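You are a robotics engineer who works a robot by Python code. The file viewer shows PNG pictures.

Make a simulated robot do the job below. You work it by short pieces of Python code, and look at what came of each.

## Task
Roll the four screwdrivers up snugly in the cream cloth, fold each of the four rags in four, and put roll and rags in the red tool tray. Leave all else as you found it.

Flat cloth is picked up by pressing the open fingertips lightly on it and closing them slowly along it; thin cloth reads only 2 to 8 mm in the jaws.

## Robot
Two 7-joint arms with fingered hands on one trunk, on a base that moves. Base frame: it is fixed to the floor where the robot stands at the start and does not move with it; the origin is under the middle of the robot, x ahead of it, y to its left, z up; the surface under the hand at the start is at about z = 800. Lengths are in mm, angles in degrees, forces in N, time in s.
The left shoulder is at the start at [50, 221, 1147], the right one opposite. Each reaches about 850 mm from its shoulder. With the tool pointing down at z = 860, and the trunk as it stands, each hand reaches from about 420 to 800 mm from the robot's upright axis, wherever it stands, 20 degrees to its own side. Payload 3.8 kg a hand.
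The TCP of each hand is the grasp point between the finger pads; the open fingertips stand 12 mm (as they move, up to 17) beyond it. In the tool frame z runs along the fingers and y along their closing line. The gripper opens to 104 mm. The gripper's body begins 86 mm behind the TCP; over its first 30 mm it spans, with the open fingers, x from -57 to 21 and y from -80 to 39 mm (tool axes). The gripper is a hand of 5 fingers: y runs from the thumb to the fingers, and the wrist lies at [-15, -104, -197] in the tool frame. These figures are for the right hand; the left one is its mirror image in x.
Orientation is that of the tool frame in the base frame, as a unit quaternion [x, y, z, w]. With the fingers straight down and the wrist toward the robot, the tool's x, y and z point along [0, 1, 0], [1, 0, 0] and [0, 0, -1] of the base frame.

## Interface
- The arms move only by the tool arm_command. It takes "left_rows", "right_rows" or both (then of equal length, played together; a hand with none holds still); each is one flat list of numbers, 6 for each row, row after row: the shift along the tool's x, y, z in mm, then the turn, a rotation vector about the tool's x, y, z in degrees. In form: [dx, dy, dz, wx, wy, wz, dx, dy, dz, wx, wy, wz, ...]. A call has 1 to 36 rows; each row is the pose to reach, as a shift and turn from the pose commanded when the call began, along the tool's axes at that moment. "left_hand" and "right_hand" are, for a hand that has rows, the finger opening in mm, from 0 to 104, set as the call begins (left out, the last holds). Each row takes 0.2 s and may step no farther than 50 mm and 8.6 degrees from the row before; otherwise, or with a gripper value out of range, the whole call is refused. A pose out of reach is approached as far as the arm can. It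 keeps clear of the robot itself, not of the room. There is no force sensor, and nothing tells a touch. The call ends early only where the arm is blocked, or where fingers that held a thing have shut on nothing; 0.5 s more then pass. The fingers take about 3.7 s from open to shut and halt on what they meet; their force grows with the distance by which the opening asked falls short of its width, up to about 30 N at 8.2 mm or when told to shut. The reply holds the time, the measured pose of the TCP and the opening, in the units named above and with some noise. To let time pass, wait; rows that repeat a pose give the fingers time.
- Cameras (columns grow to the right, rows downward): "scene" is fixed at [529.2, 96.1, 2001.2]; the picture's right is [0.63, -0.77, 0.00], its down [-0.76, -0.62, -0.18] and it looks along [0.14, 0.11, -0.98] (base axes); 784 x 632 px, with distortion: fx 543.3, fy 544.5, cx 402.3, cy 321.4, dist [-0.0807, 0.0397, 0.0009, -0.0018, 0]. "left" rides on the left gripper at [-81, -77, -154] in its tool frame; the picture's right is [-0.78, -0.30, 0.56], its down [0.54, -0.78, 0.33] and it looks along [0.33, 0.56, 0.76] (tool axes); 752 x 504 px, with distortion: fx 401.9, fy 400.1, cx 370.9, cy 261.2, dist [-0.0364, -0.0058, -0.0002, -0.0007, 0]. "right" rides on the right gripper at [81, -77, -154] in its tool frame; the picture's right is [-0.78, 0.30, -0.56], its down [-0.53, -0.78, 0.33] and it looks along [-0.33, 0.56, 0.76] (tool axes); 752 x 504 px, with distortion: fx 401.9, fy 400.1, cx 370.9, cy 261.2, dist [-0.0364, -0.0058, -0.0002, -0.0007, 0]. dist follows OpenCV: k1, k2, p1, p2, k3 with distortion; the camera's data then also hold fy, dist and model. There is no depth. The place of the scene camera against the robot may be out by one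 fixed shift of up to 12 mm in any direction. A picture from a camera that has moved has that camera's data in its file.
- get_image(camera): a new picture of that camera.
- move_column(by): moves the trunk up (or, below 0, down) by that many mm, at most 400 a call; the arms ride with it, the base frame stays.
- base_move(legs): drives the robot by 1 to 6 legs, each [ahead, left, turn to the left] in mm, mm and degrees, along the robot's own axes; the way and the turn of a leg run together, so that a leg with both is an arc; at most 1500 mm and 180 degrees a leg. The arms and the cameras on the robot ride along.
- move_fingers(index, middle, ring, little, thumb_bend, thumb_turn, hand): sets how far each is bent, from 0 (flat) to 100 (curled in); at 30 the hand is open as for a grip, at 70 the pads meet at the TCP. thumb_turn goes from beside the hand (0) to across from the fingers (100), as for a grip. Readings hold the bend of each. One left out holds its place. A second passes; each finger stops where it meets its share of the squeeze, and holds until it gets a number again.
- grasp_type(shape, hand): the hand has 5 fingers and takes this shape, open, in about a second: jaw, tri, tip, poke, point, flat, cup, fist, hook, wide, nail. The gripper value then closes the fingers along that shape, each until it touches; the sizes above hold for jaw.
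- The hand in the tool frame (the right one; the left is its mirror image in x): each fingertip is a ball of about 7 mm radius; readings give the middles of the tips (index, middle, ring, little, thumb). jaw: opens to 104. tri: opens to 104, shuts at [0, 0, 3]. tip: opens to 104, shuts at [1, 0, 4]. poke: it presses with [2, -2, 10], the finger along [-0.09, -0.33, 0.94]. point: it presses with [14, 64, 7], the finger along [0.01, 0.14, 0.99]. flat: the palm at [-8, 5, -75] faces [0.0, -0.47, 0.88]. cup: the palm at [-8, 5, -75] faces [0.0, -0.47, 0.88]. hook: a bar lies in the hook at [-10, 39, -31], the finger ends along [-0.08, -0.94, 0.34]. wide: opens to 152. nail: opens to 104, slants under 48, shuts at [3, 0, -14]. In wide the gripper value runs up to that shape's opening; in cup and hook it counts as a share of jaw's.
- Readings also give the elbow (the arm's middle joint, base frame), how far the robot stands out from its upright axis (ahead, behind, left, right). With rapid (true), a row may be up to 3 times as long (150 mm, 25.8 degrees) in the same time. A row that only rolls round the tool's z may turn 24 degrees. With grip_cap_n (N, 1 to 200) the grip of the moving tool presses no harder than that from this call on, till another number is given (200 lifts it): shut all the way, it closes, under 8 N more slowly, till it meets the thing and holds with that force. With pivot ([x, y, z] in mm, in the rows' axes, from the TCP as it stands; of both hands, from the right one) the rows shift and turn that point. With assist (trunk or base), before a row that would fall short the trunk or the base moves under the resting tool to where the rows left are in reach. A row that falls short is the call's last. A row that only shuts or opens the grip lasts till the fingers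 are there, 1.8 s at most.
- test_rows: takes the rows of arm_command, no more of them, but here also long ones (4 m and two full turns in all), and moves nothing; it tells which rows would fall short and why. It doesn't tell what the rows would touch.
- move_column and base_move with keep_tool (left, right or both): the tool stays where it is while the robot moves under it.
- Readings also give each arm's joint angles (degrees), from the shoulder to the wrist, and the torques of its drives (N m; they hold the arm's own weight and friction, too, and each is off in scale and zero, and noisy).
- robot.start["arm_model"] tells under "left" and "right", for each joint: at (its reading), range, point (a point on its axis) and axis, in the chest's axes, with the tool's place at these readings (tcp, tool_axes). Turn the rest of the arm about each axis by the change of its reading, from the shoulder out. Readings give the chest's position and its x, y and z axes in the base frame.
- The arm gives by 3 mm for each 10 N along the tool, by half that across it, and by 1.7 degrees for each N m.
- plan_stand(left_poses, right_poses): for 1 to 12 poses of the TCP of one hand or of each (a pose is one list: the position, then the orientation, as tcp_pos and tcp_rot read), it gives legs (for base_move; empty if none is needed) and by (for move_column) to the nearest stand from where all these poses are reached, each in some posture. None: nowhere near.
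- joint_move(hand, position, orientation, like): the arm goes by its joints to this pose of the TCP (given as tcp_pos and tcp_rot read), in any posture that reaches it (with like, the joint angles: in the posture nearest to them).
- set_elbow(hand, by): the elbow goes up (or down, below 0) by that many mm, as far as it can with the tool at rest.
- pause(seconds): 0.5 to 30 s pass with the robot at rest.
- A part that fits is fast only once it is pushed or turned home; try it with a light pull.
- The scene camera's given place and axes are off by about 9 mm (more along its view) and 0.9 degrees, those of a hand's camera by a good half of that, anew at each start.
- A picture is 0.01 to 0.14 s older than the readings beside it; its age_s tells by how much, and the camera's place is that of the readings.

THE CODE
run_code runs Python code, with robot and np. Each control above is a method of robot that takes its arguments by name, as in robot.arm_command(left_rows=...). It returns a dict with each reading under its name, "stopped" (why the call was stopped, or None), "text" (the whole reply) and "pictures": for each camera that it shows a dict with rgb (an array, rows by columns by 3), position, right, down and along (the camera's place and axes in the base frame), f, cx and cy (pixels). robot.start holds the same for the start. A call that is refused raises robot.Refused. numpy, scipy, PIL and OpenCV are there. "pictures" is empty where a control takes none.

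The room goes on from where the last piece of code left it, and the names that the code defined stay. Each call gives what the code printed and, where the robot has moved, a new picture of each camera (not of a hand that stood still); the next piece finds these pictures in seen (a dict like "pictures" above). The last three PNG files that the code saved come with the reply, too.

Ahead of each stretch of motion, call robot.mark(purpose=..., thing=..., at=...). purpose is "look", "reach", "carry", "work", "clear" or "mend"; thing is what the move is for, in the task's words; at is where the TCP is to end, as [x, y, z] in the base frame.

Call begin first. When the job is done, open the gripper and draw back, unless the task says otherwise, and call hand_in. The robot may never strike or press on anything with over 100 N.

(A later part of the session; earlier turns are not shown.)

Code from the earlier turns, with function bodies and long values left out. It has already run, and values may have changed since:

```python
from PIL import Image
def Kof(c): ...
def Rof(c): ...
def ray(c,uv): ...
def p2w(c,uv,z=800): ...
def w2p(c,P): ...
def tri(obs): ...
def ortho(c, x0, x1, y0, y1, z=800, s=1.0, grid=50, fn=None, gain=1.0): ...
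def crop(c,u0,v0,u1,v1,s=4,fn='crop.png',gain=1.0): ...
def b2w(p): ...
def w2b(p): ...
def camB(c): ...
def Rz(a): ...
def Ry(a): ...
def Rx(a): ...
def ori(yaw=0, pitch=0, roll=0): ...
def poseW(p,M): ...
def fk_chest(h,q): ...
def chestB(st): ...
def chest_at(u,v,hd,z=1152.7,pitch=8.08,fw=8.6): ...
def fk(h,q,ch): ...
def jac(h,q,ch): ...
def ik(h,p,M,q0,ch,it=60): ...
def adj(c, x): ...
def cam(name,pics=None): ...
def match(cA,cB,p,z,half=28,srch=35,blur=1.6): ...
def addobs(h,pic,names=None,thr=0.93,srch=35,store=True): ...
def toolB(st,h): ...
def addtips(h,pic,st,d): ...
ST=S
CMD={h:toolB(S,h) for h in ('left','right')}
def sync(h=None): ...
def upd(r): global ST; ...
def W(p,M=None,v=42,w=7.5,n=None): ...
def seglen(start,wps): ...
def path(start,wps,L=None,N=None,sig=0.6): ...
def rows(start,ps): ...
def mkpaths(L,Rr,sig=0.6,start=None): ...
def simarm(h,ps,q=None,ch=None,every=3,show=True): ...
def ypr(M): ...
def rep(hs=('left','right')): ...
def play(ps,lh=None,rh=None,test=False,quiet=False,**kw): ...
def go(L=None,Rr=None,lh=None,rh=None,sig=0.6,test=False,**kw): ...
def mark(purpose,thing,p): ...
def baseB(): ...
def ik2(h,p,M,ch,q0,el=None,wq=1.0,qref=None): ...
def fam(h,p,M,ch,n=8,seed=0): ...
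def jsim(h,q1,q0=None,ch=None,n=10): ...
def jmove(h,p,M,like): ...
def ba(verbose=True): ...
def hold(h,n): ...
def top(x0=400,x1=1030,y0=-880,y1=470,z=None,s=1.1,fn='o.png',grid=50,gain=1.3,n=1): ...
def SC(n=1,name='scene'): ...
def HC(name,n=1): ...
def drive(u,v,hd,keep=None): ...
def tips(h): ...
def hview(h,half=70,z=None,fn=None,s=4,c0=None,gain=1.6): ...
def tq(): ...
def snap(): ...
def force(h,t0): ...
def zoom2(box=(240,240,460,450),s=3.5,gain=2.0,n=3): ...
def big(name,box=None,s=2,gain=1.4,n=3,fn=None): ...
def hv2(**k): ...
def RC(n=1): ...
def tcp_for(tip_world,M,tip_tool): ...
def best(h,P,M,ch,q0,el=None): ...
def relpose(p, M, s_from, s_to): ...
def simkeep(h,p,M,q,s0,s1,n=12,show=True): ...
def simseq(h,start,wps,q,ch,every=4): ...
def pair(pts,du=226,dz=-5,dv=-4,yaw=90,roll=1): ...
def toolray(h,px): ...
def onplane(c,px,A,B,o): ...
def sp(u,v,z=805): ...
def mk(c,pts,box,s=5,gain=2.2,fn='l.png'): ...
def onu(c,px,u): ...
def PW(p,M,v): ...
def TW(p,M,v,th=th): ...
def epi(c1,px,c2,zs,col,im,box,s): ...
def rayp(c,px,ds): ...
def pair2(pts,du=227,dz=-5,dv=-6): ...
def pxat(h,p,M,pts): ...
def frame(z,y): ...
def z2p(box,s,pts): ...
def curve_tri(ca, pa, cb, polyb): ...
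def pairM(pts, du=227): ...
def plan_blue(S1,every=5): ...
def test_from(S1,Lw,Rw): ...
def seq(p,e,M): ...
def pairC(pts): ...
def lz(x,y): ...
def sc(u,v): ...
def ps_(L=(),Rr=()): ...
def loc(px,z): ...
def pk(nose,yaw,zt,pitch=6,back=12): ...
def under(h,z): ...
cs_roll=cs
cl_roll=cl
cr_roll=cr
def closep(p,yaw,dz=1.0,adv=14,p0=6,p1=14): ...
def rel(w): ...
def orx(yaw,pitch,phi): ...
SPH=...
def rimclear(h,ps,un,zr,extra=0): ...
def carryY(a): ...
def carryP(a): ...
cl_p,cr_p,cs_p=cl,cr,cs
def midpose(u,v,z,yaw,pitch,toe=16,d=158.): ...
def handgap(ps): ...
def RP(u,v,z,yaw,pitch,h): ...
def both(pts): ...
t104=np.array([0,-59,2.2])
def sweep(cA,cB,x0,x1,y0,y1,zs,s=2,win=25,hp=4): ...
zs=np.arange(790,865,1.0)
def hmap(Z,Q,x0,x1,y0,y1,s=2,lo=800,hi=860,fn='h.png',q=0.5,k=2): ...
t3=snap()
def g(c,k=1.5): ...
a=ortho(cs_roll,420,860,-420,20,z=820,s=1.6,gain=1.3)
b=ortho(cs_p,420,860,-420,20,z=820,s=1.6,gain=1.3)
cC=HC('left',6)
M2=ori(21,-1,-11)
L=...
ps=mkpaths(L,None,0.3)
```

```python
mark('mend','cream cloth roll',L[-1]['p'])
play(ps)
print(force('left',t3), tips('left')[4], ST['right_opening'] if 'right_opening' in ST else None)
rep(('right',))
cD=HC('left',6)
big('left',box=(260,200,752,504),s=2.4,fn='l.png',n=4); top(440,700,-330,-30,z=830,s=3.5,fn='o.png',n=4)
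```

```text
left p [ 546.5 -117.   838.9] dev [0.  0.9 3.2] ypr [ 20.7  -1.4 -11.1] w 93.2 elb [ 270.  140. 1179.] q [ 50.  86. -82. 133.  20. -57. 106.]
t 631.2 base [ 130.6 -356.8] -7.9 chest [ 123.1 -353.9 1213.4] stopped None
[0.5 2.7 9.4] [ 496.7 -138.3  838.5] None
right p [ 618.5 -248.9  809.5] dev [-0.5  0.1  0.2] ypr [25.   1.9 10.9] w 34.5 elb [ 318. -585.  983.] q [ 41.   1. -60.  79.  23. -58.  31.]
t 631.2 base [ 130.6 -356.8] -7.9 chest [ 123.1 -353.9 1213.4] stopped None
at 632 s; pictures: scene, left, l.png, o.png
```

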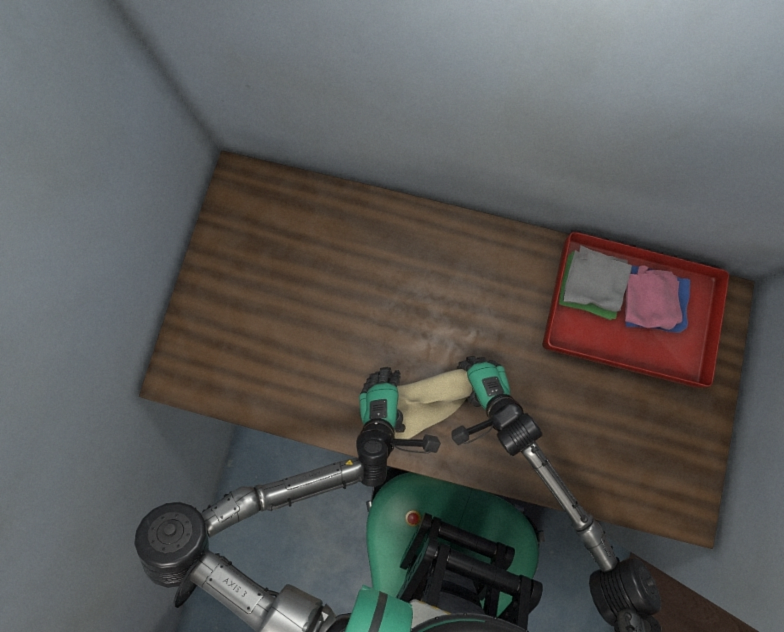

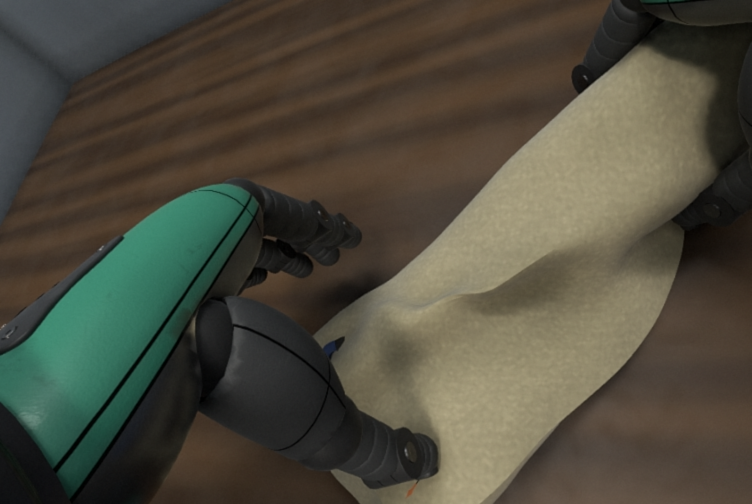

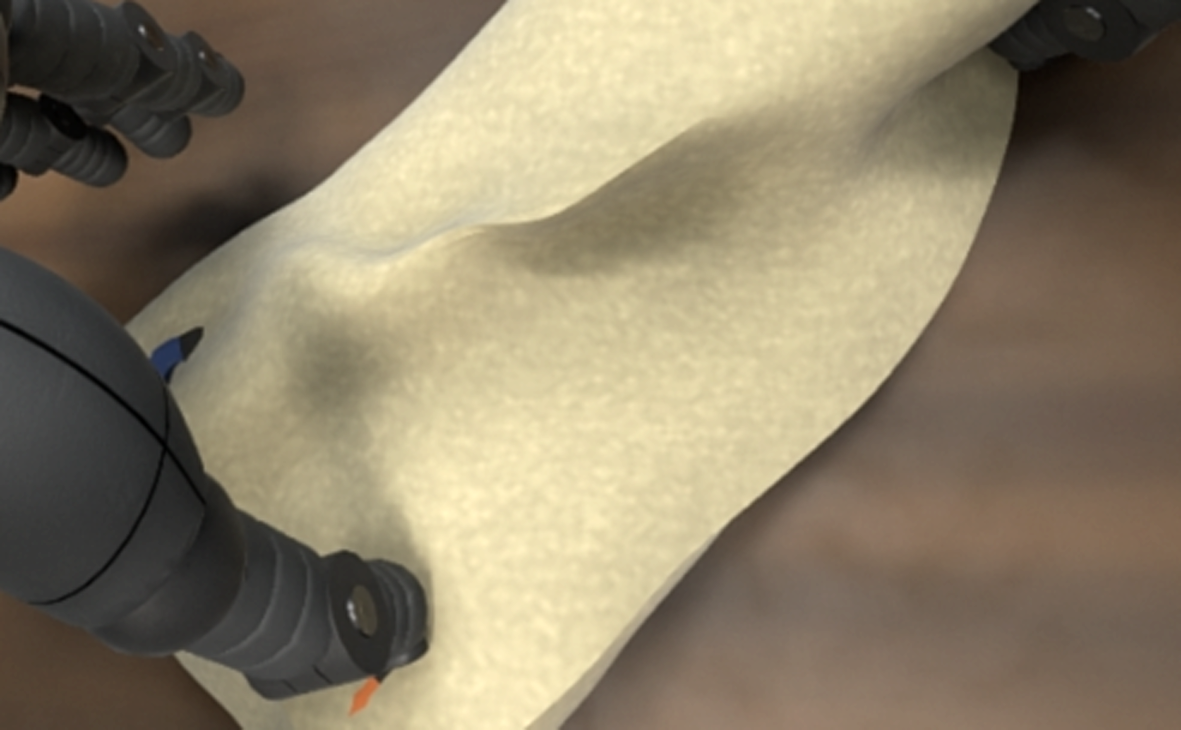

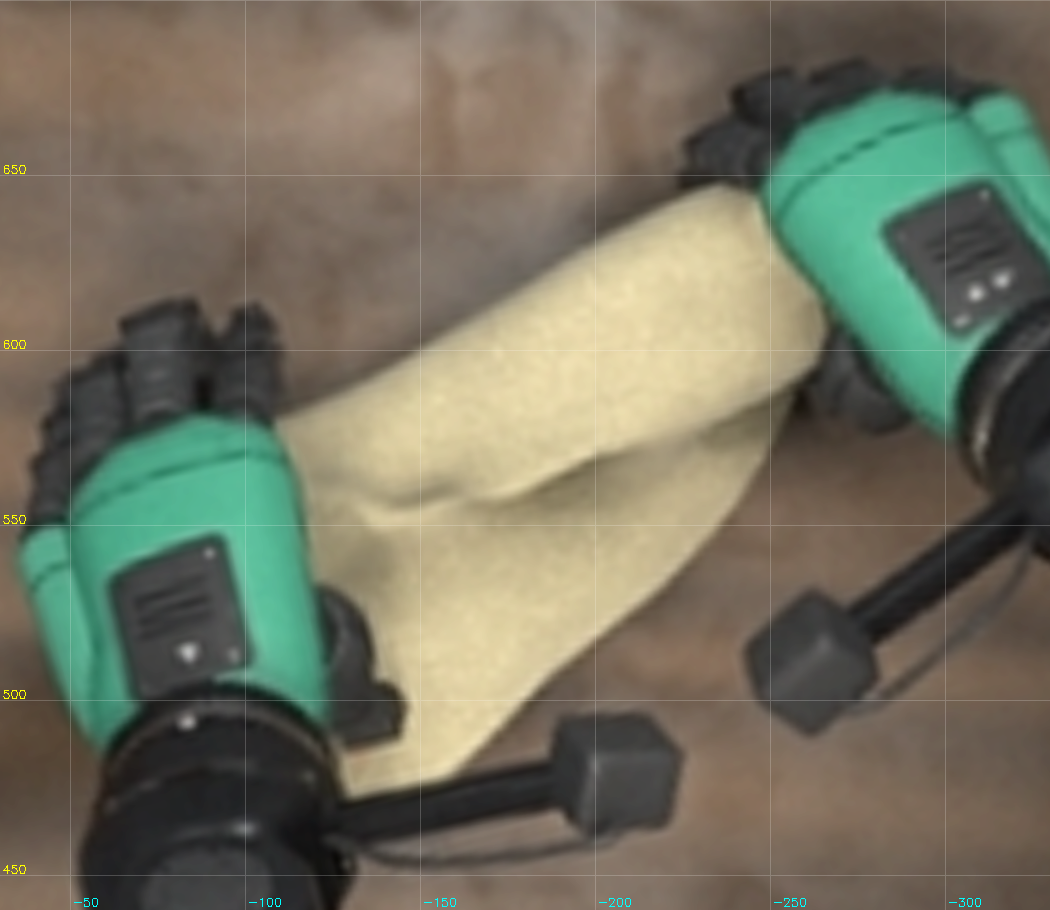

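```python
print([p2w(cD,np.array([px],float),z)[0].round(1) for px,z in (((412,489),835),((339,343),835))])
M2=ori(22,0,-11)
L=[W(tcp_for((491,-139.5,848),M2,t104),M2,v=8),W(tcp_for((482,-144,851),M2,t104),M2,v=10)]
mark('mend','cream cloth roll',tcp_for((466,-152,850),M2,t104))
ps=mkpaths(L,None,0.4); simarm('left',ps['left'],every=9); print(handgap(ps)); play(ps)
cA=HC('left',5)
L=[W(tcp_for((466,-152,850),M2,t104),M2,v=12)]
ps=mkpaths(L,None,0.4); simarm('left',ps['left'],every=9); print(handgap(ps)); play(ps)
cB=HC('left',5)
Z,Q=sweep(cA,cB,440,660,-270,-50,zs,win=19); hmap(Z,Q,440,660,-270,-50)
ortho(cB,440,660,-270,-50,z=828,s=4,grid=20,gain=1.4,fn='o.png');
```

```text
[array([ 484.4, -133.8,  835. ]), array([545.4, -98.8, 835. ])]
left 0 [ 546.2 -117.7  839.7] q [ 50.  86. -83. 134.  18. -58. 107.] err 0.1 0.0 elb [ 270.  141. 1178.] wr [ 432. -106. 1032.]
left 3 [ 536.5 -121.5  853.2] q [ 50.  87. -82. 137.  18. -61. 108.] err 0.0 0.0 elb [ 265.  143. 1184.] wr [ 420. -112. 1044.]
[22. 25. 29. 30.]
left p [ 536.4 -121.1  853.1] dev [-0.2  0.4 -0.1] ypr [ 21.8  -0.1 -11. ] w 102.0 elb [ 264.  143. 1185.] q [ 50.  88. -82. 137.  18. -61. 108.]
t 633.6 base [ 130.6 -356.9] -7.9 chest [ 123.5 -354.  1213.3] stopped None
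left 0 [ 532.4 -123.6  852.9] q [ 49.  88. -82. 138.  17. -62. 109.] err 0.1 0.0 elb [ 265.  143. 1184.] wr [ 416. -114. 1044.]
left 2 [ 520.5 -129.5  852.2] q [ 48.  88. -83. 140.  15. -63. 111.] err 0.1 0.0 elb [ 264.  143. 1183.] wr [ 404. -120. 1043.]
[31. 33. 35.]
left p [ 520.8 -129.3  852.1] dev [ 0.3  0.2 -0.1] ypr [ 21.8  -0.1 -11. ] w 102.0 elb [ 263.  143. 1184.] q [ 48.  88. -83. 140.  15. -63. 110.]
t 634.4 base [ 130.6 -356.9] -7.9 chest [ 123.4 -353.9 1213.3] stopped None
at 634 s; pictures: scene, left, h.png, o.png
```

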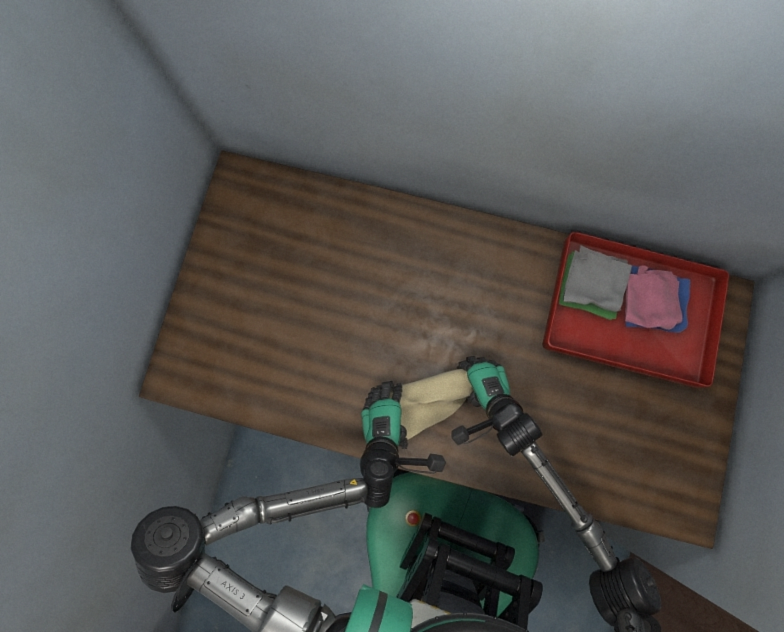

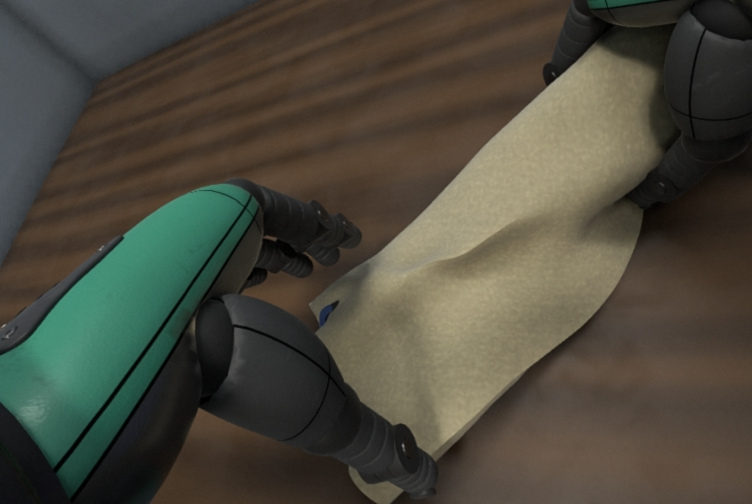

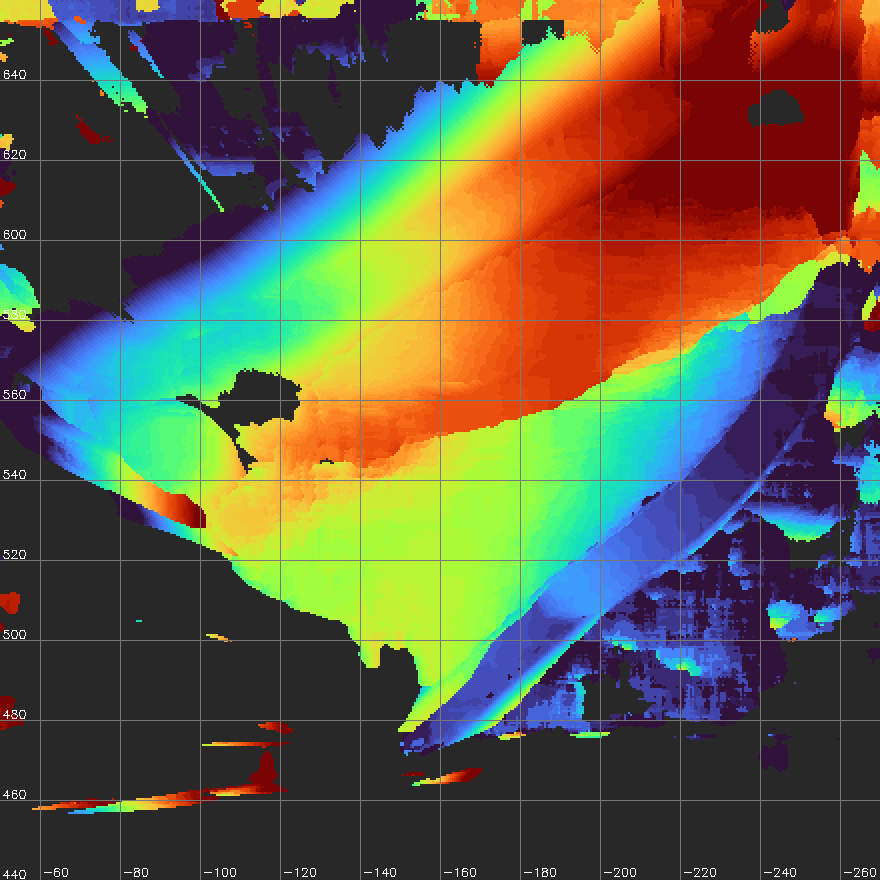

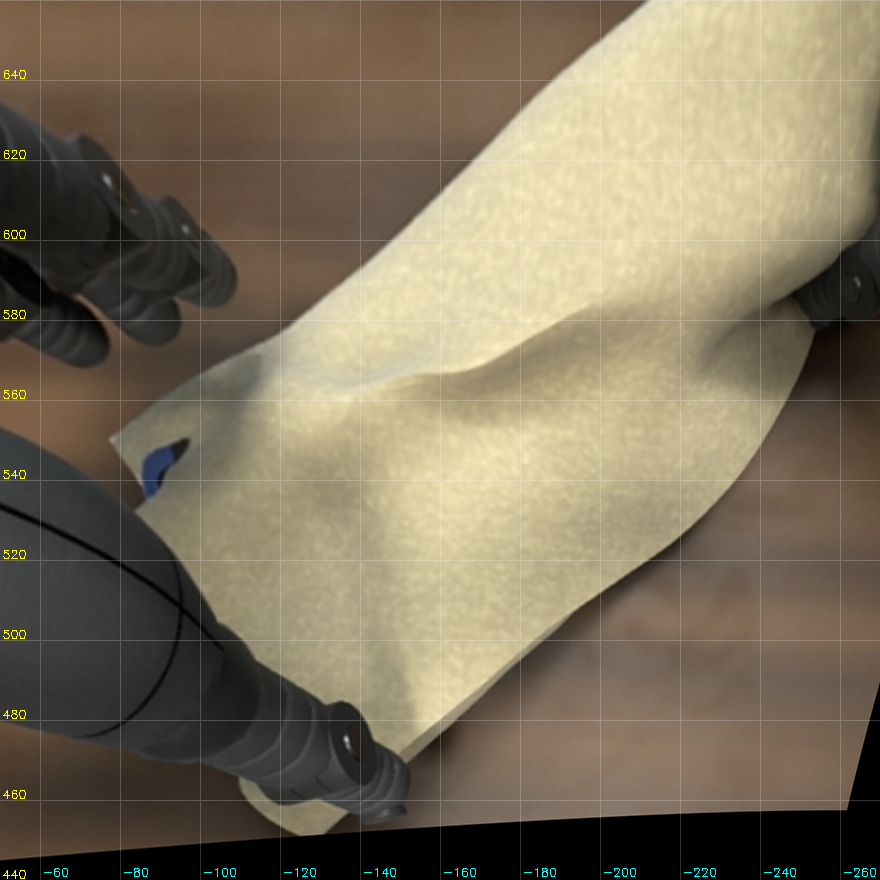

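```python
print({k:(v if k!='joints' else None) for k,v in robot.start['arm_model']['left'].items()} if isinstance(robot.start['arm_model']['left'],dict) else robot.start['arm_model']['left'])
YL=32; A=np.array([502.3,-155.4,0]); ex=np.array([np.cos(np.radians(YL)),np.sin(np.radians(YL)),0])
def tp(x,z,pitch,w):
    M=ori(YL,pitch,-11); return tcp_for(A+ex*x+[0,0,z],M,(0,-(w/2+7),2.2)),M
def ftips(pm,w):
    p,M=pm; return [(p+M@np.array(t)).round(1) for t in ((-6,w/2+6.5,2.2),(11,w/2+7,3.7),(27.4,w/2+8,1))]
seq=[(-5,850,-6,94),(-5,837.5,-11,94),(-21,834,-9,94),(-37,827.5,-5.5,94),(-35,818,-1,94),(-33,810,3,94)]
MR2=ori(33,2,11)
for s_ in seq:
    pm=tp(*s_); print(s_,pm[0].round(1),ftips(pm,s_[3]),handgap({'left':[pm]}),handgap({'left':[pm],'right':[(CMD['right'][0],MR2)]}))
    simarm('left',[pm])
fin=(A+ex*30+[0,0,812],ori(YL,3,-11)); print(fin[0],handgap({'left':[fin]}),handgap({'left':[fin],'right':[(CMD['right'][0],MR2)]}))
simarm('right',[(CMD['right'][0],MR2)])
```

```text
{'at': [-15.68, 33.54, 61.16, 136.79, 65.42, -99.58, -5.65], 'range': [[-66.0, 170.0], [-23.0, 147.0], [-147.0, 147.0], [2.0, 144.0], [-164.0, 164.0], [-115.0, 115.0], [-172.0, 172.0]], 'point': [[39.7, 152.0, 0.2], [39.7, 221.0, 0.3], [20.0, 269.4, -70.0], [-8.4, 403.9, -224.1], [59.9, 441.1, -147.6], [187.3, 462.7, 34.1], [226.4, 462.5, -4.6]], 'axis': [[0.0, -1.0, -0.0001], [0.9628, 0.0, -0.2701], [0.2252, -0.5526, 0.8025], [0.7715, -0.4019, -0.4932], [-0.5715, -0.0971, -0.8148], [0.0666, -0.9952, 0.0719], [-0.7113, 0.0032, 0.7028]], 'slides': [False, False, False, False, False, False, False], 'tcp': [319.2, 447.0, -145.9], 'tool_axes': [[0.0027, 1.0, -0.0019], [0.9894, -0.0024, 0.1451], [0.1451, -0.0022, -0.9894]]}
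(-5, 850, -6, 94) [ 543.6 -129.1  846.5] [array([ 591.9, -106.3,  839.9]), array([583.3, -92.4, 835.2]), array([575.3, -77.8, 834.6])] [15.] [25.]
left 0 [ 543.6 -129.1  846.5] q [ 51.  82. -80. 134.  27. -69. 112.] err 0.0 0.0 elb [ 287.  134. 1166.] wr [ 445. -129. 1047.]
(-5, 837.5, -11, 94) [ 543.1 -129.4  829.3] [array([ 590.9, -107. ,  818.1]), array([581.8, -93.3, 813.4]), array([573.8, -78.8, 812.7])] [14.] [26.]
left 0 [ 543.1 -129.4  829.3] q [ 51.  81. -80. 130.  33. -65. 109.] err 0.0 0.0 elb [ 290.  132. 1163.] wr [ 459. -120. 1037.]
(-21, 834, -9, 94) [ 529.8 -137.7  827.7] [array([ 577.8, -115.2,  818.3]), array([ 568.9, -101.4,  813.6]), array([560.9, -86.8, 812.9])] [2.] [14.]
left 0 [ 529.8 -137.7  827.7] q [ 50.  80. -81. 133.  28. -67. 113.] err 0.0 0.0 elb [ 290.  132. 1159.] wr [ 440. -132. 1032.]
(-37, 827.5, -5.5, 94) [ 516.5 -146.1  824.5] [array([ 564.9, -123.2,  818.3]), array([ 556.2, -109.3,  813.6]), array([548.2, -94.7, 813. ])] [-1.] [7.]
left 0 [ 516.5 -146.1  824.5] q [ 48.  79. -83. 136.  20. -71. 118.] err 0.0 0.0 elb [ 291.  130. 1152.] wr [ 416. -147. 1024.]
(-35, 818, -1, 94) [ 518.2 -145.   819.2] [array([ 566.9, -122. ,  817.3]), array([ 558.6, -107.8,  812.5]), array([550.6, -93.2, 812. ])] [-1.] [6.]
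left 0 [ 518.2 -145.   819.2] q [ 46.  77. -84. 136.  12. -74. 121.] err 0.0 0.0 elb [ 294.  127. 1143.] wr [ 405. -154. 1012.]
(-33, 810, 3, 94) [ 519.7 -144.   815. ] [array([ 568.4, -121. ,  816.8]), array([ 560.4, -106.7,  812.1]), array([552.4, -92.1, 811.7])] [4.] [9.]
left 0 [ 519.7 -144.   815. ] q [ 45.  76. -86. 135.   5. -77. 123.] err 0.0 0.0 elb [ 296.  124. 1135.] wr [ 395. -160. 1000.]
[ 527.7 -139.5  812. ] [-2.] [5.]
right 0 [ 619.  -249.   809.3] q [ 43.   2. -60.  76.  32. -55.  20.] err 0.0 0.0 elb [ 326. -591.  991.] wr [ 554. -353.  996.]
at 634 s; pictures: none, as the robot has not moved
```

```python
YL=30; A=np.array([499.8,-152.3,0]); ex=np.array([np.cos(np.radians(YL)),np.sin(np.radians(YL)),0])
t3=snap()
L=[W(*tp(-1,852,-3,98),v=14,w=4),W(*tp(-4,843,-9,98),v=8,w=4),W(*tp(-5,837.5,-11,98),v=5,w=3)]
ps=mkpaths(L,None,0.3); print(handgap(ps))
for pm in ps['left']: print(ftips(pm,98)[1],end=' ')
mark('mend','cream cloth roll',L[-1]['p'])
play(ps,lh=98)
print(force('left',t3), tips('left').round(1))
big('left',box=(260,200,752,504),s=2.4,fn='l.png',n=4)
```

```text
[24. 18. 17. 16. 16. 16.]
[578.2 -94.2 844.7] [587.3 -89.5 842.9] [589.1 -88.6 835.6] [587.2 -89.7 825.7] [585.8 -90.5 818.3] [584.8 -91.1 812.6] left p [ 542.9 -127.   829.2] dev [-0.3 -0.3  0.3] ypr [ 29.8 -11.2 -11.2] w 95.8 elb [ 289.  134. 1170.] q [ 55.  82. -84. 129.  34. -62. 107.]
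t 635.9 base [ 130.6 -356.9] -7.9 chest [ 123.2 -353.8 1215.3] stopped None
[ 0.5  0.5 -1.4] [[ 592.3 -105.4  815.3]
 [ 585.2  -91.6  812.6]
 [ 578.1  -77.6  813. ]
 [ 568.2  -59.6  826.9]
 [ 495.3 -155.4  837.4]]
at 636 s; pictures: scene, left, l.png
```

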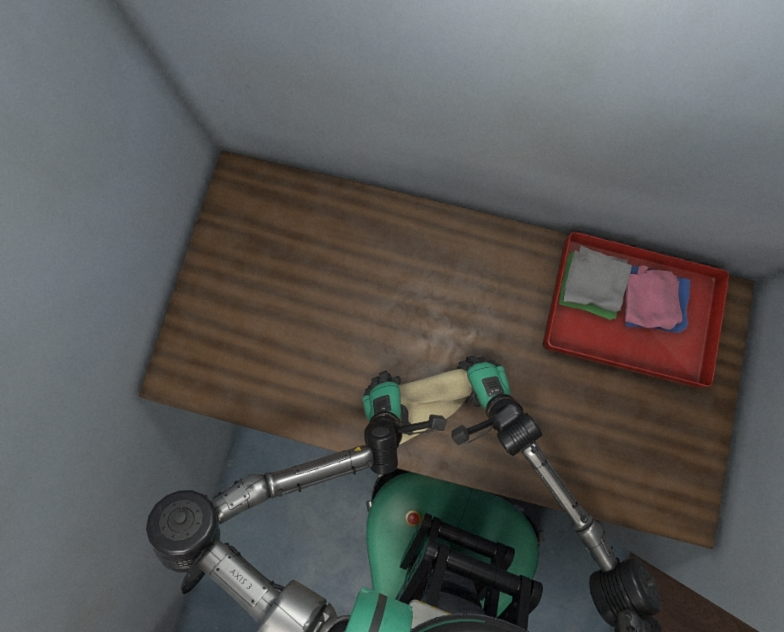

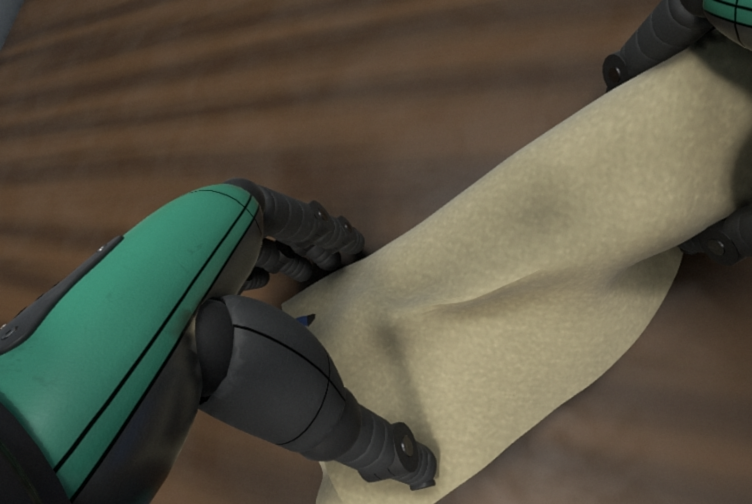

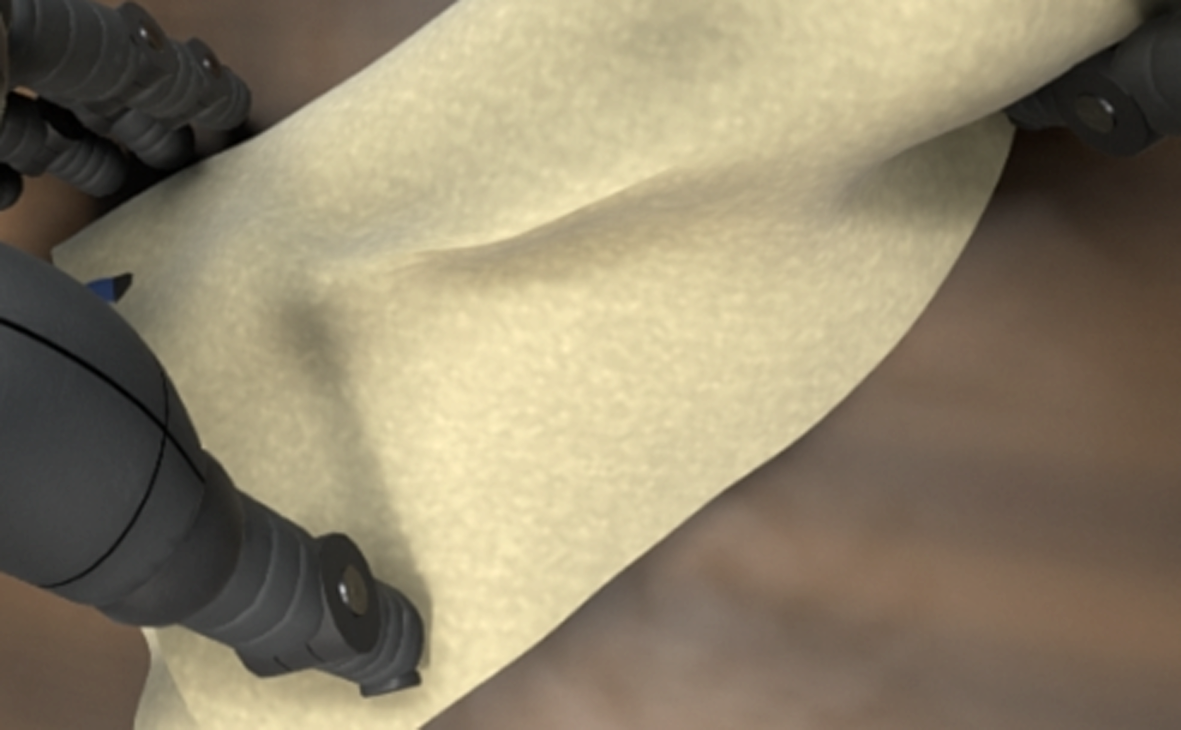

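```python
t4=snap()
L=[W(*tp(-6,834.3,-9.3,98),v=2,w=1)]
go(L=L,sig=0.3)
print(force('left',t4), tips('left').round(1))
big('left',box=(260,200,752,504),s=2.4,fn='l.png',n=4)
```

```text
left p [ 543.  -126.9  829.1] dev [0.4 0.3 1.7] ypr [ 29.6  -9.5 -11.1] w 95.8 elb [ 288.  134. 1169.] q [ 55.  82. -85. 130.  31. -63. 109.]
t 636.7 base [ 130.6 -356.9] -7.9 chest [ 122.7 -353.8 1215.3] stopped None
[-0.3 -0.3  2.5] [[ 592.7 -105.1  816.8]
 [ 585.8  -91.4  814.1]
 [ 578.7  -77.3  814.5]
 [ 568.6  -59.5  828.5]
 [ 493.4 -155.3  836.7]]
at 637 s; pictures: scene, l.png
```

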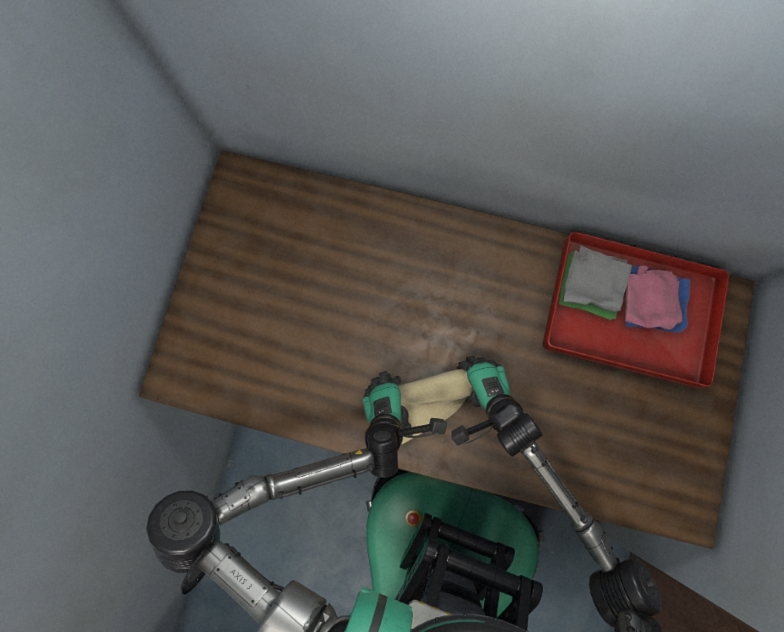

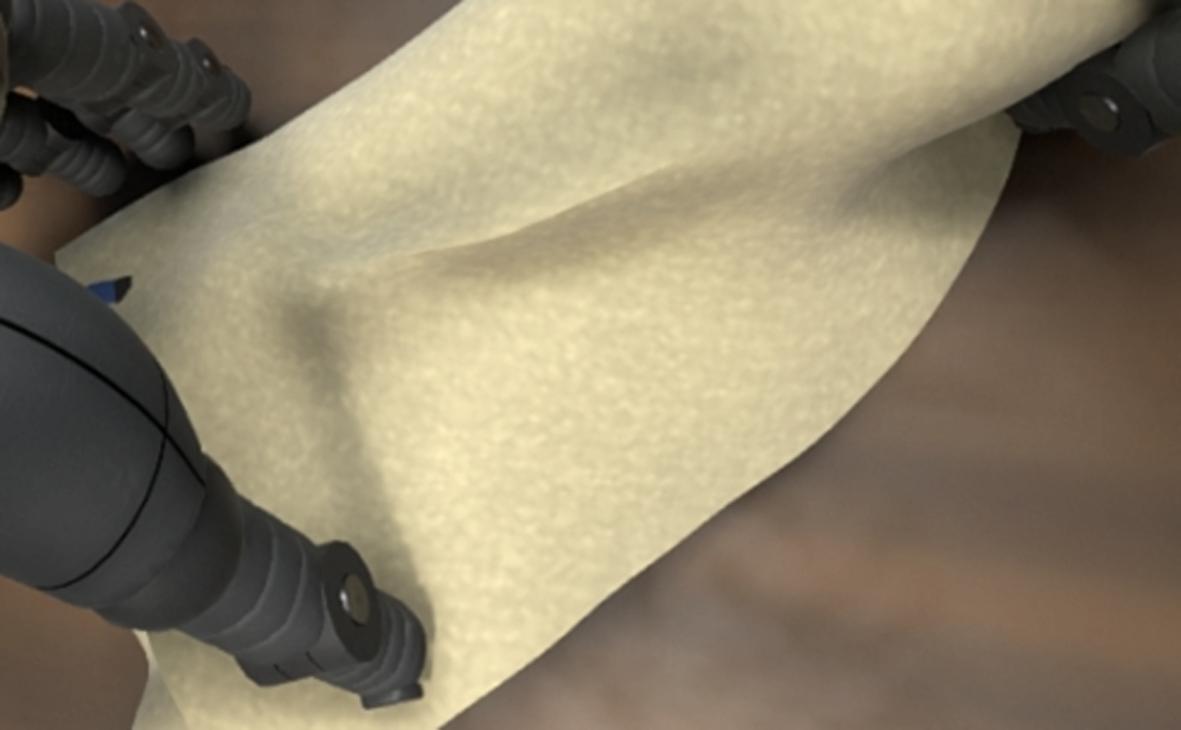

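```python
L=[W(*tp(-15,832.3,-8.3,98),n=2),W(*tp(-24,829.5,-6.7,98),n=2)]
Rr=[W(CMD['right'][0],ori(27.5,2,11),n=2),W(CMD['right'][0],ori(30,2,11),n=2)]
ps=mkpaths(L,Rr,0.3); print(handgap(ps))
mark('mend','cream cloth roll',L[-1]['p'])
play(ps)
print(force('left',t4), tips('left').round(1))
big('left',box=(260,200,752,504),s=2.4,fn='l.png',n=4)
```

```text
[10.  9.  8.  8.]
left p [ 527.6 -136.   825.1] dev [ 0.4  0.  -0. ] ypr [ 29.9  -6.8 -10.7] w 96.5 elb [ 289.  132. 1163.] q [ 52.  81. -86. 133.  23. -67. 114.]
right p [ 619.  -249.   808.6] dev [-0.  -0.  -0.7] ypr [29.9  2.1 10.8] w 34.0 elb [ 322. -589.  989.] q [ 42.   2. -60.  77.  28. -56.  24.]
t 638.0 base [ 130.6 -356.9] -7.9 chest [ 123.4 -353.6 1215.2] stopped None
[ 0.1 -0.9 -0.5] [[ 577.7 -113.8  815.4]
 [ 570.8  -99.9  812.9]
 [ 563.7  -85.9  813.4]
 [ 552.9  -68.5  827.5]
 [ 480.2 -163.9  828.6]]
at 638 s; pictures: scene, right, left, l.png
```

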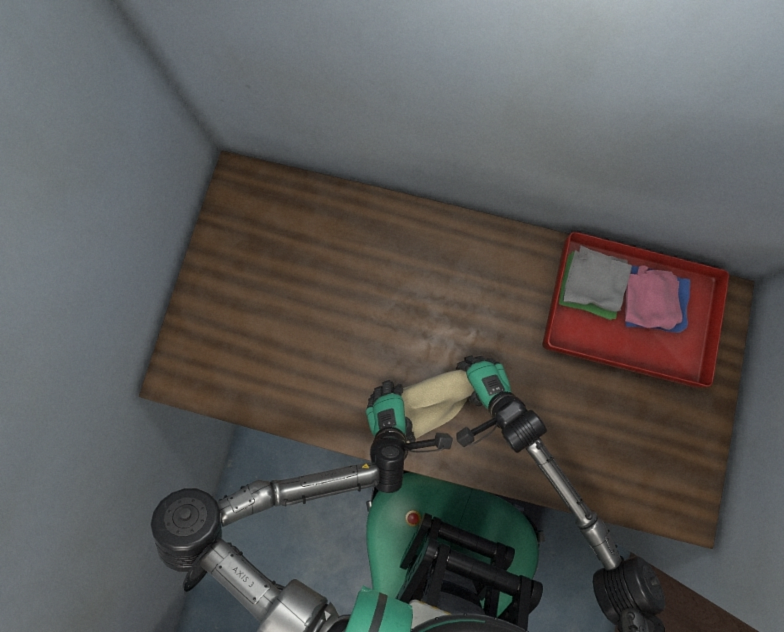

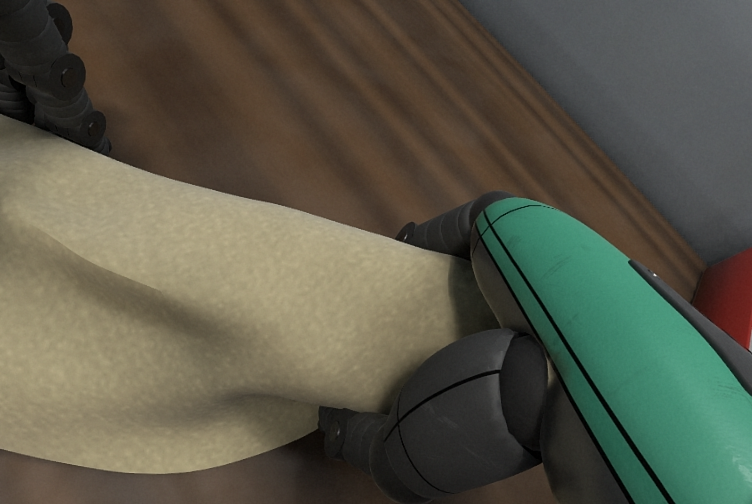

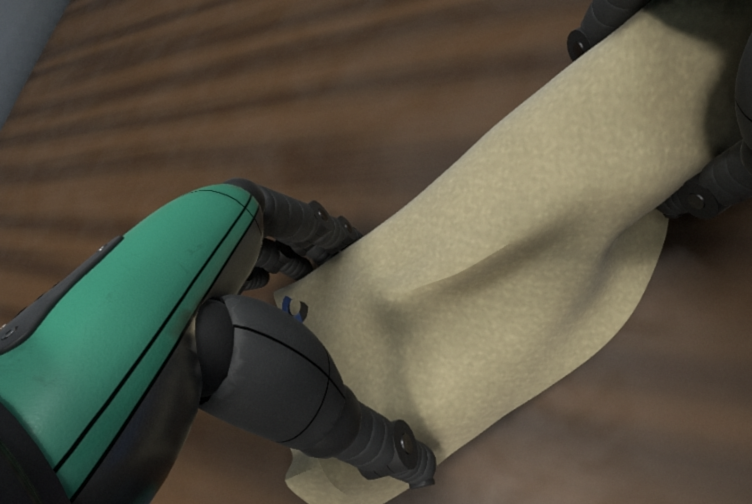

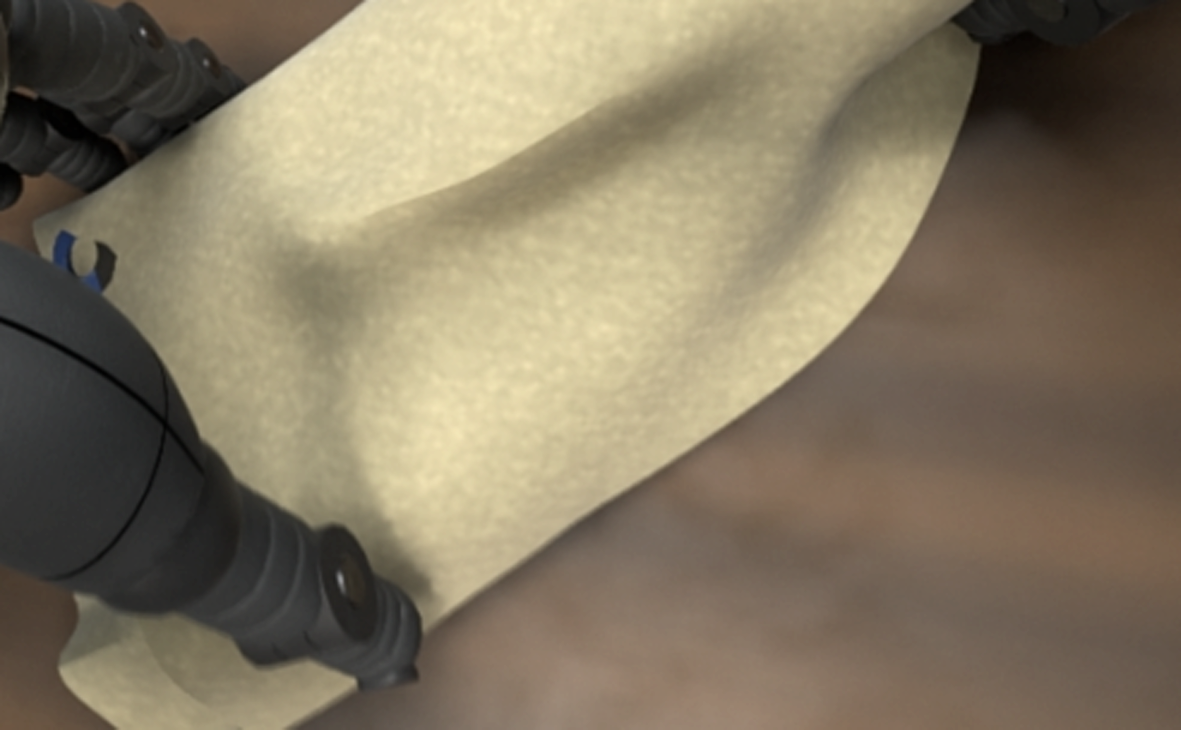

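```python
L=[W(*tp(-24,819,-2,98),n=2),W(*tp(-24,809.7,2.3,98),n=2)]
Rr=[W(CMD['right'][0],ori(31.5,2,11),n=2),W(CMD['right'][0],ori(33,2,11),n=2)]
ps=mkpaths(L,Rr,0.3); print(handgap(ps), ftips(ps['left'][-1],98))
mark('reach','cream cloth roll',L[-1]['p'])
play(ps)
print(force('left',t4), tips('left').round(1))
big('left',box=(260,200,752,504),s=2.4,fn='l.png',n=4)
```

```text
[ 7.  7.  8. 10.] [array([ 578.4, -113.7,  815.3]), array([570.8, -99.2, 810.6]), array([563.4, -84.3, 810.2])]
left p [ 527.  -135.8  814.7] dev [-0.2  0.2  0.6] ypr [ 30.    2.1 -11. ] w 96.0 elb [ 293.  127. 1148.] q [ 48.  78. -89. 134.   7. -72. 122.]
right p [ 619.3 -248.8  809.2] dev [ 0.3  0.2 -0.1] ypr [32.8  1.9 10.9] w 33.8 elb [ 326. -590.  992.] q [ 43.   2. -60.  76.  32. -55.  20.]
t 639.4 base [ 130.6 -356.9] -7.9 chest [ 123.3 -353.8 1215.3] stopped None
[ 1.9 -0.9 -2.9] [[ 577.8 -113.1  813.6]
 [ 571.2  -99.1  811.1]
 [ 564.   -85.1  811.7]
 [ 551.3  -68.8  825.4]
 [ 477.8 -164.9  810. ]]
at 640 s; pictures: scene, left, l.png
```

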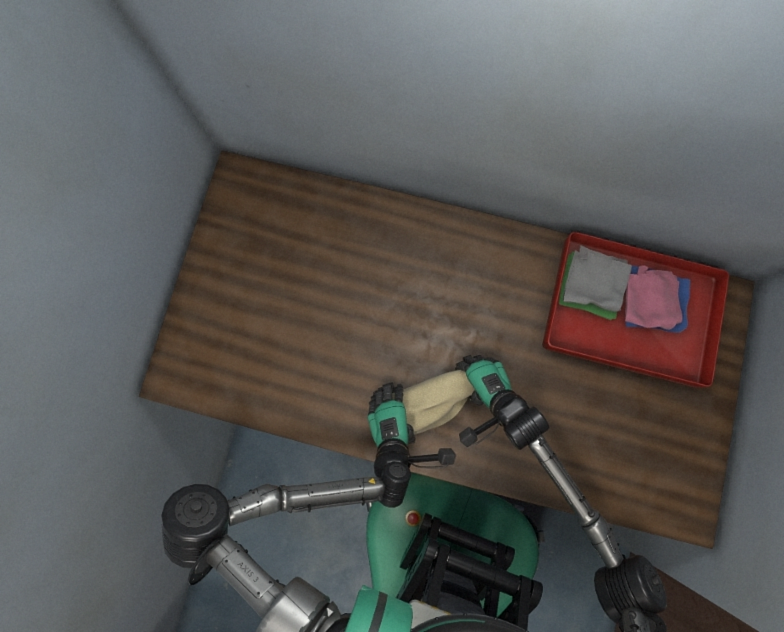

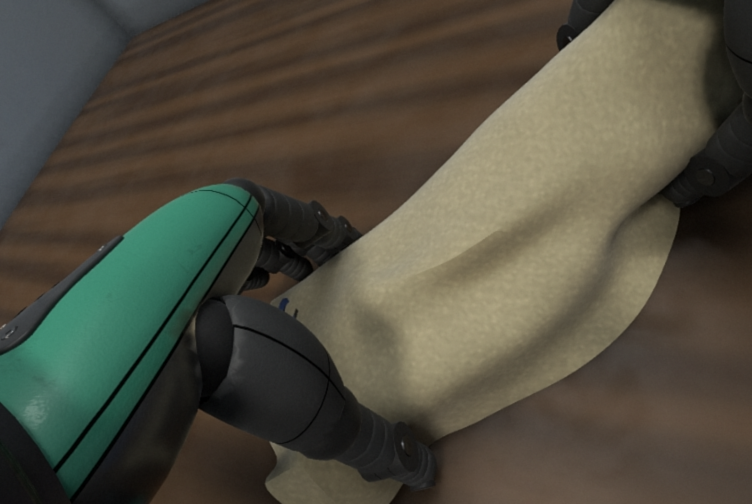

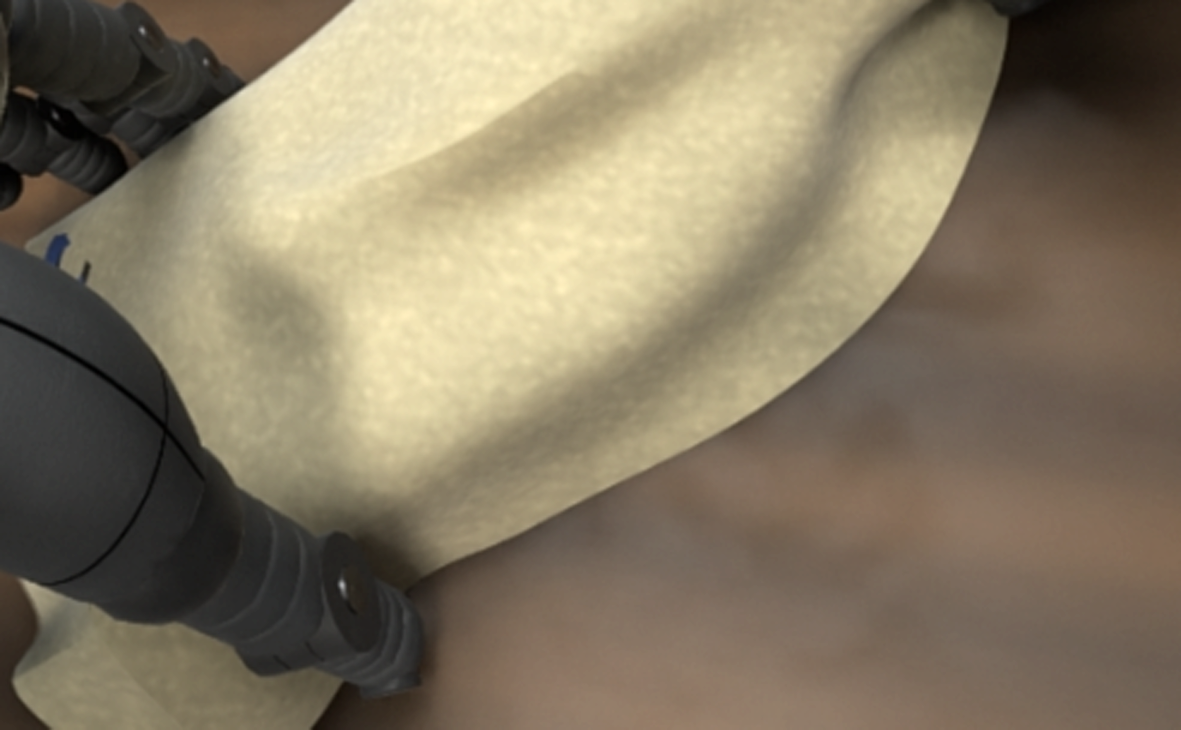

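```python
p0,M0=CMD['left']
L=[W(p0+ex*3+[0,0,-0.6],M0,n=14)]
ps=mkpaths(L,None,0.3); print(handgap(ps))
play(ps,lh=0,grip_cap_n=16)
print(force('left',t4), tips('left').round(1)); rep(('right',))
big('left',box=(200,150,752,504),s=2.1,fn='l.png',n=4); top(420,700,-330,-30,z=830,s=3.3,fn='o.png',n=4)
```

```text
[10. 10. 10. 10. 10. 10. 10.  9.  9.  9.  9.  9.  9.  9.]
left p [ 528.4 -135.9  816.7] dev [-1.4 -1.4  3.2] ypr [ 29.9   2.1 -11. ] w 65.0 elb [ 294.  128. 1149.] q [ 48.  78. -89. 134.   8. -72. 121.]
t 645.0 base [ 130.6 -356.9] -7.9 chest [ 122.3 -354.4 1215.1] stopped None
[ 0.3 -1.2  2.3] [[ 564.7 -123.2  814.9]
 [ 554.2 -109.5  811.8]
 [ 543.5  -95.2  812.1]
 [ 532.4  -83.4  821.5]
 [ 491.1 -160.5  812.7]]
right p [ 618.9 -249.4  809.6] dev [-0.1 -0.4  0.3] ypr [32.8  1.8 11.1] w 30.0 elb [ 326. -590.  992.] q [ 43.   2. -60.  76.  32. -55.  20.]
t 645.0 base [ 130.6 -356.9] -7.9 chest [ 122.3 -354.4 1215.1] stopped None
at 645 s; pictures: scene, right, left, l.png, o.png
```

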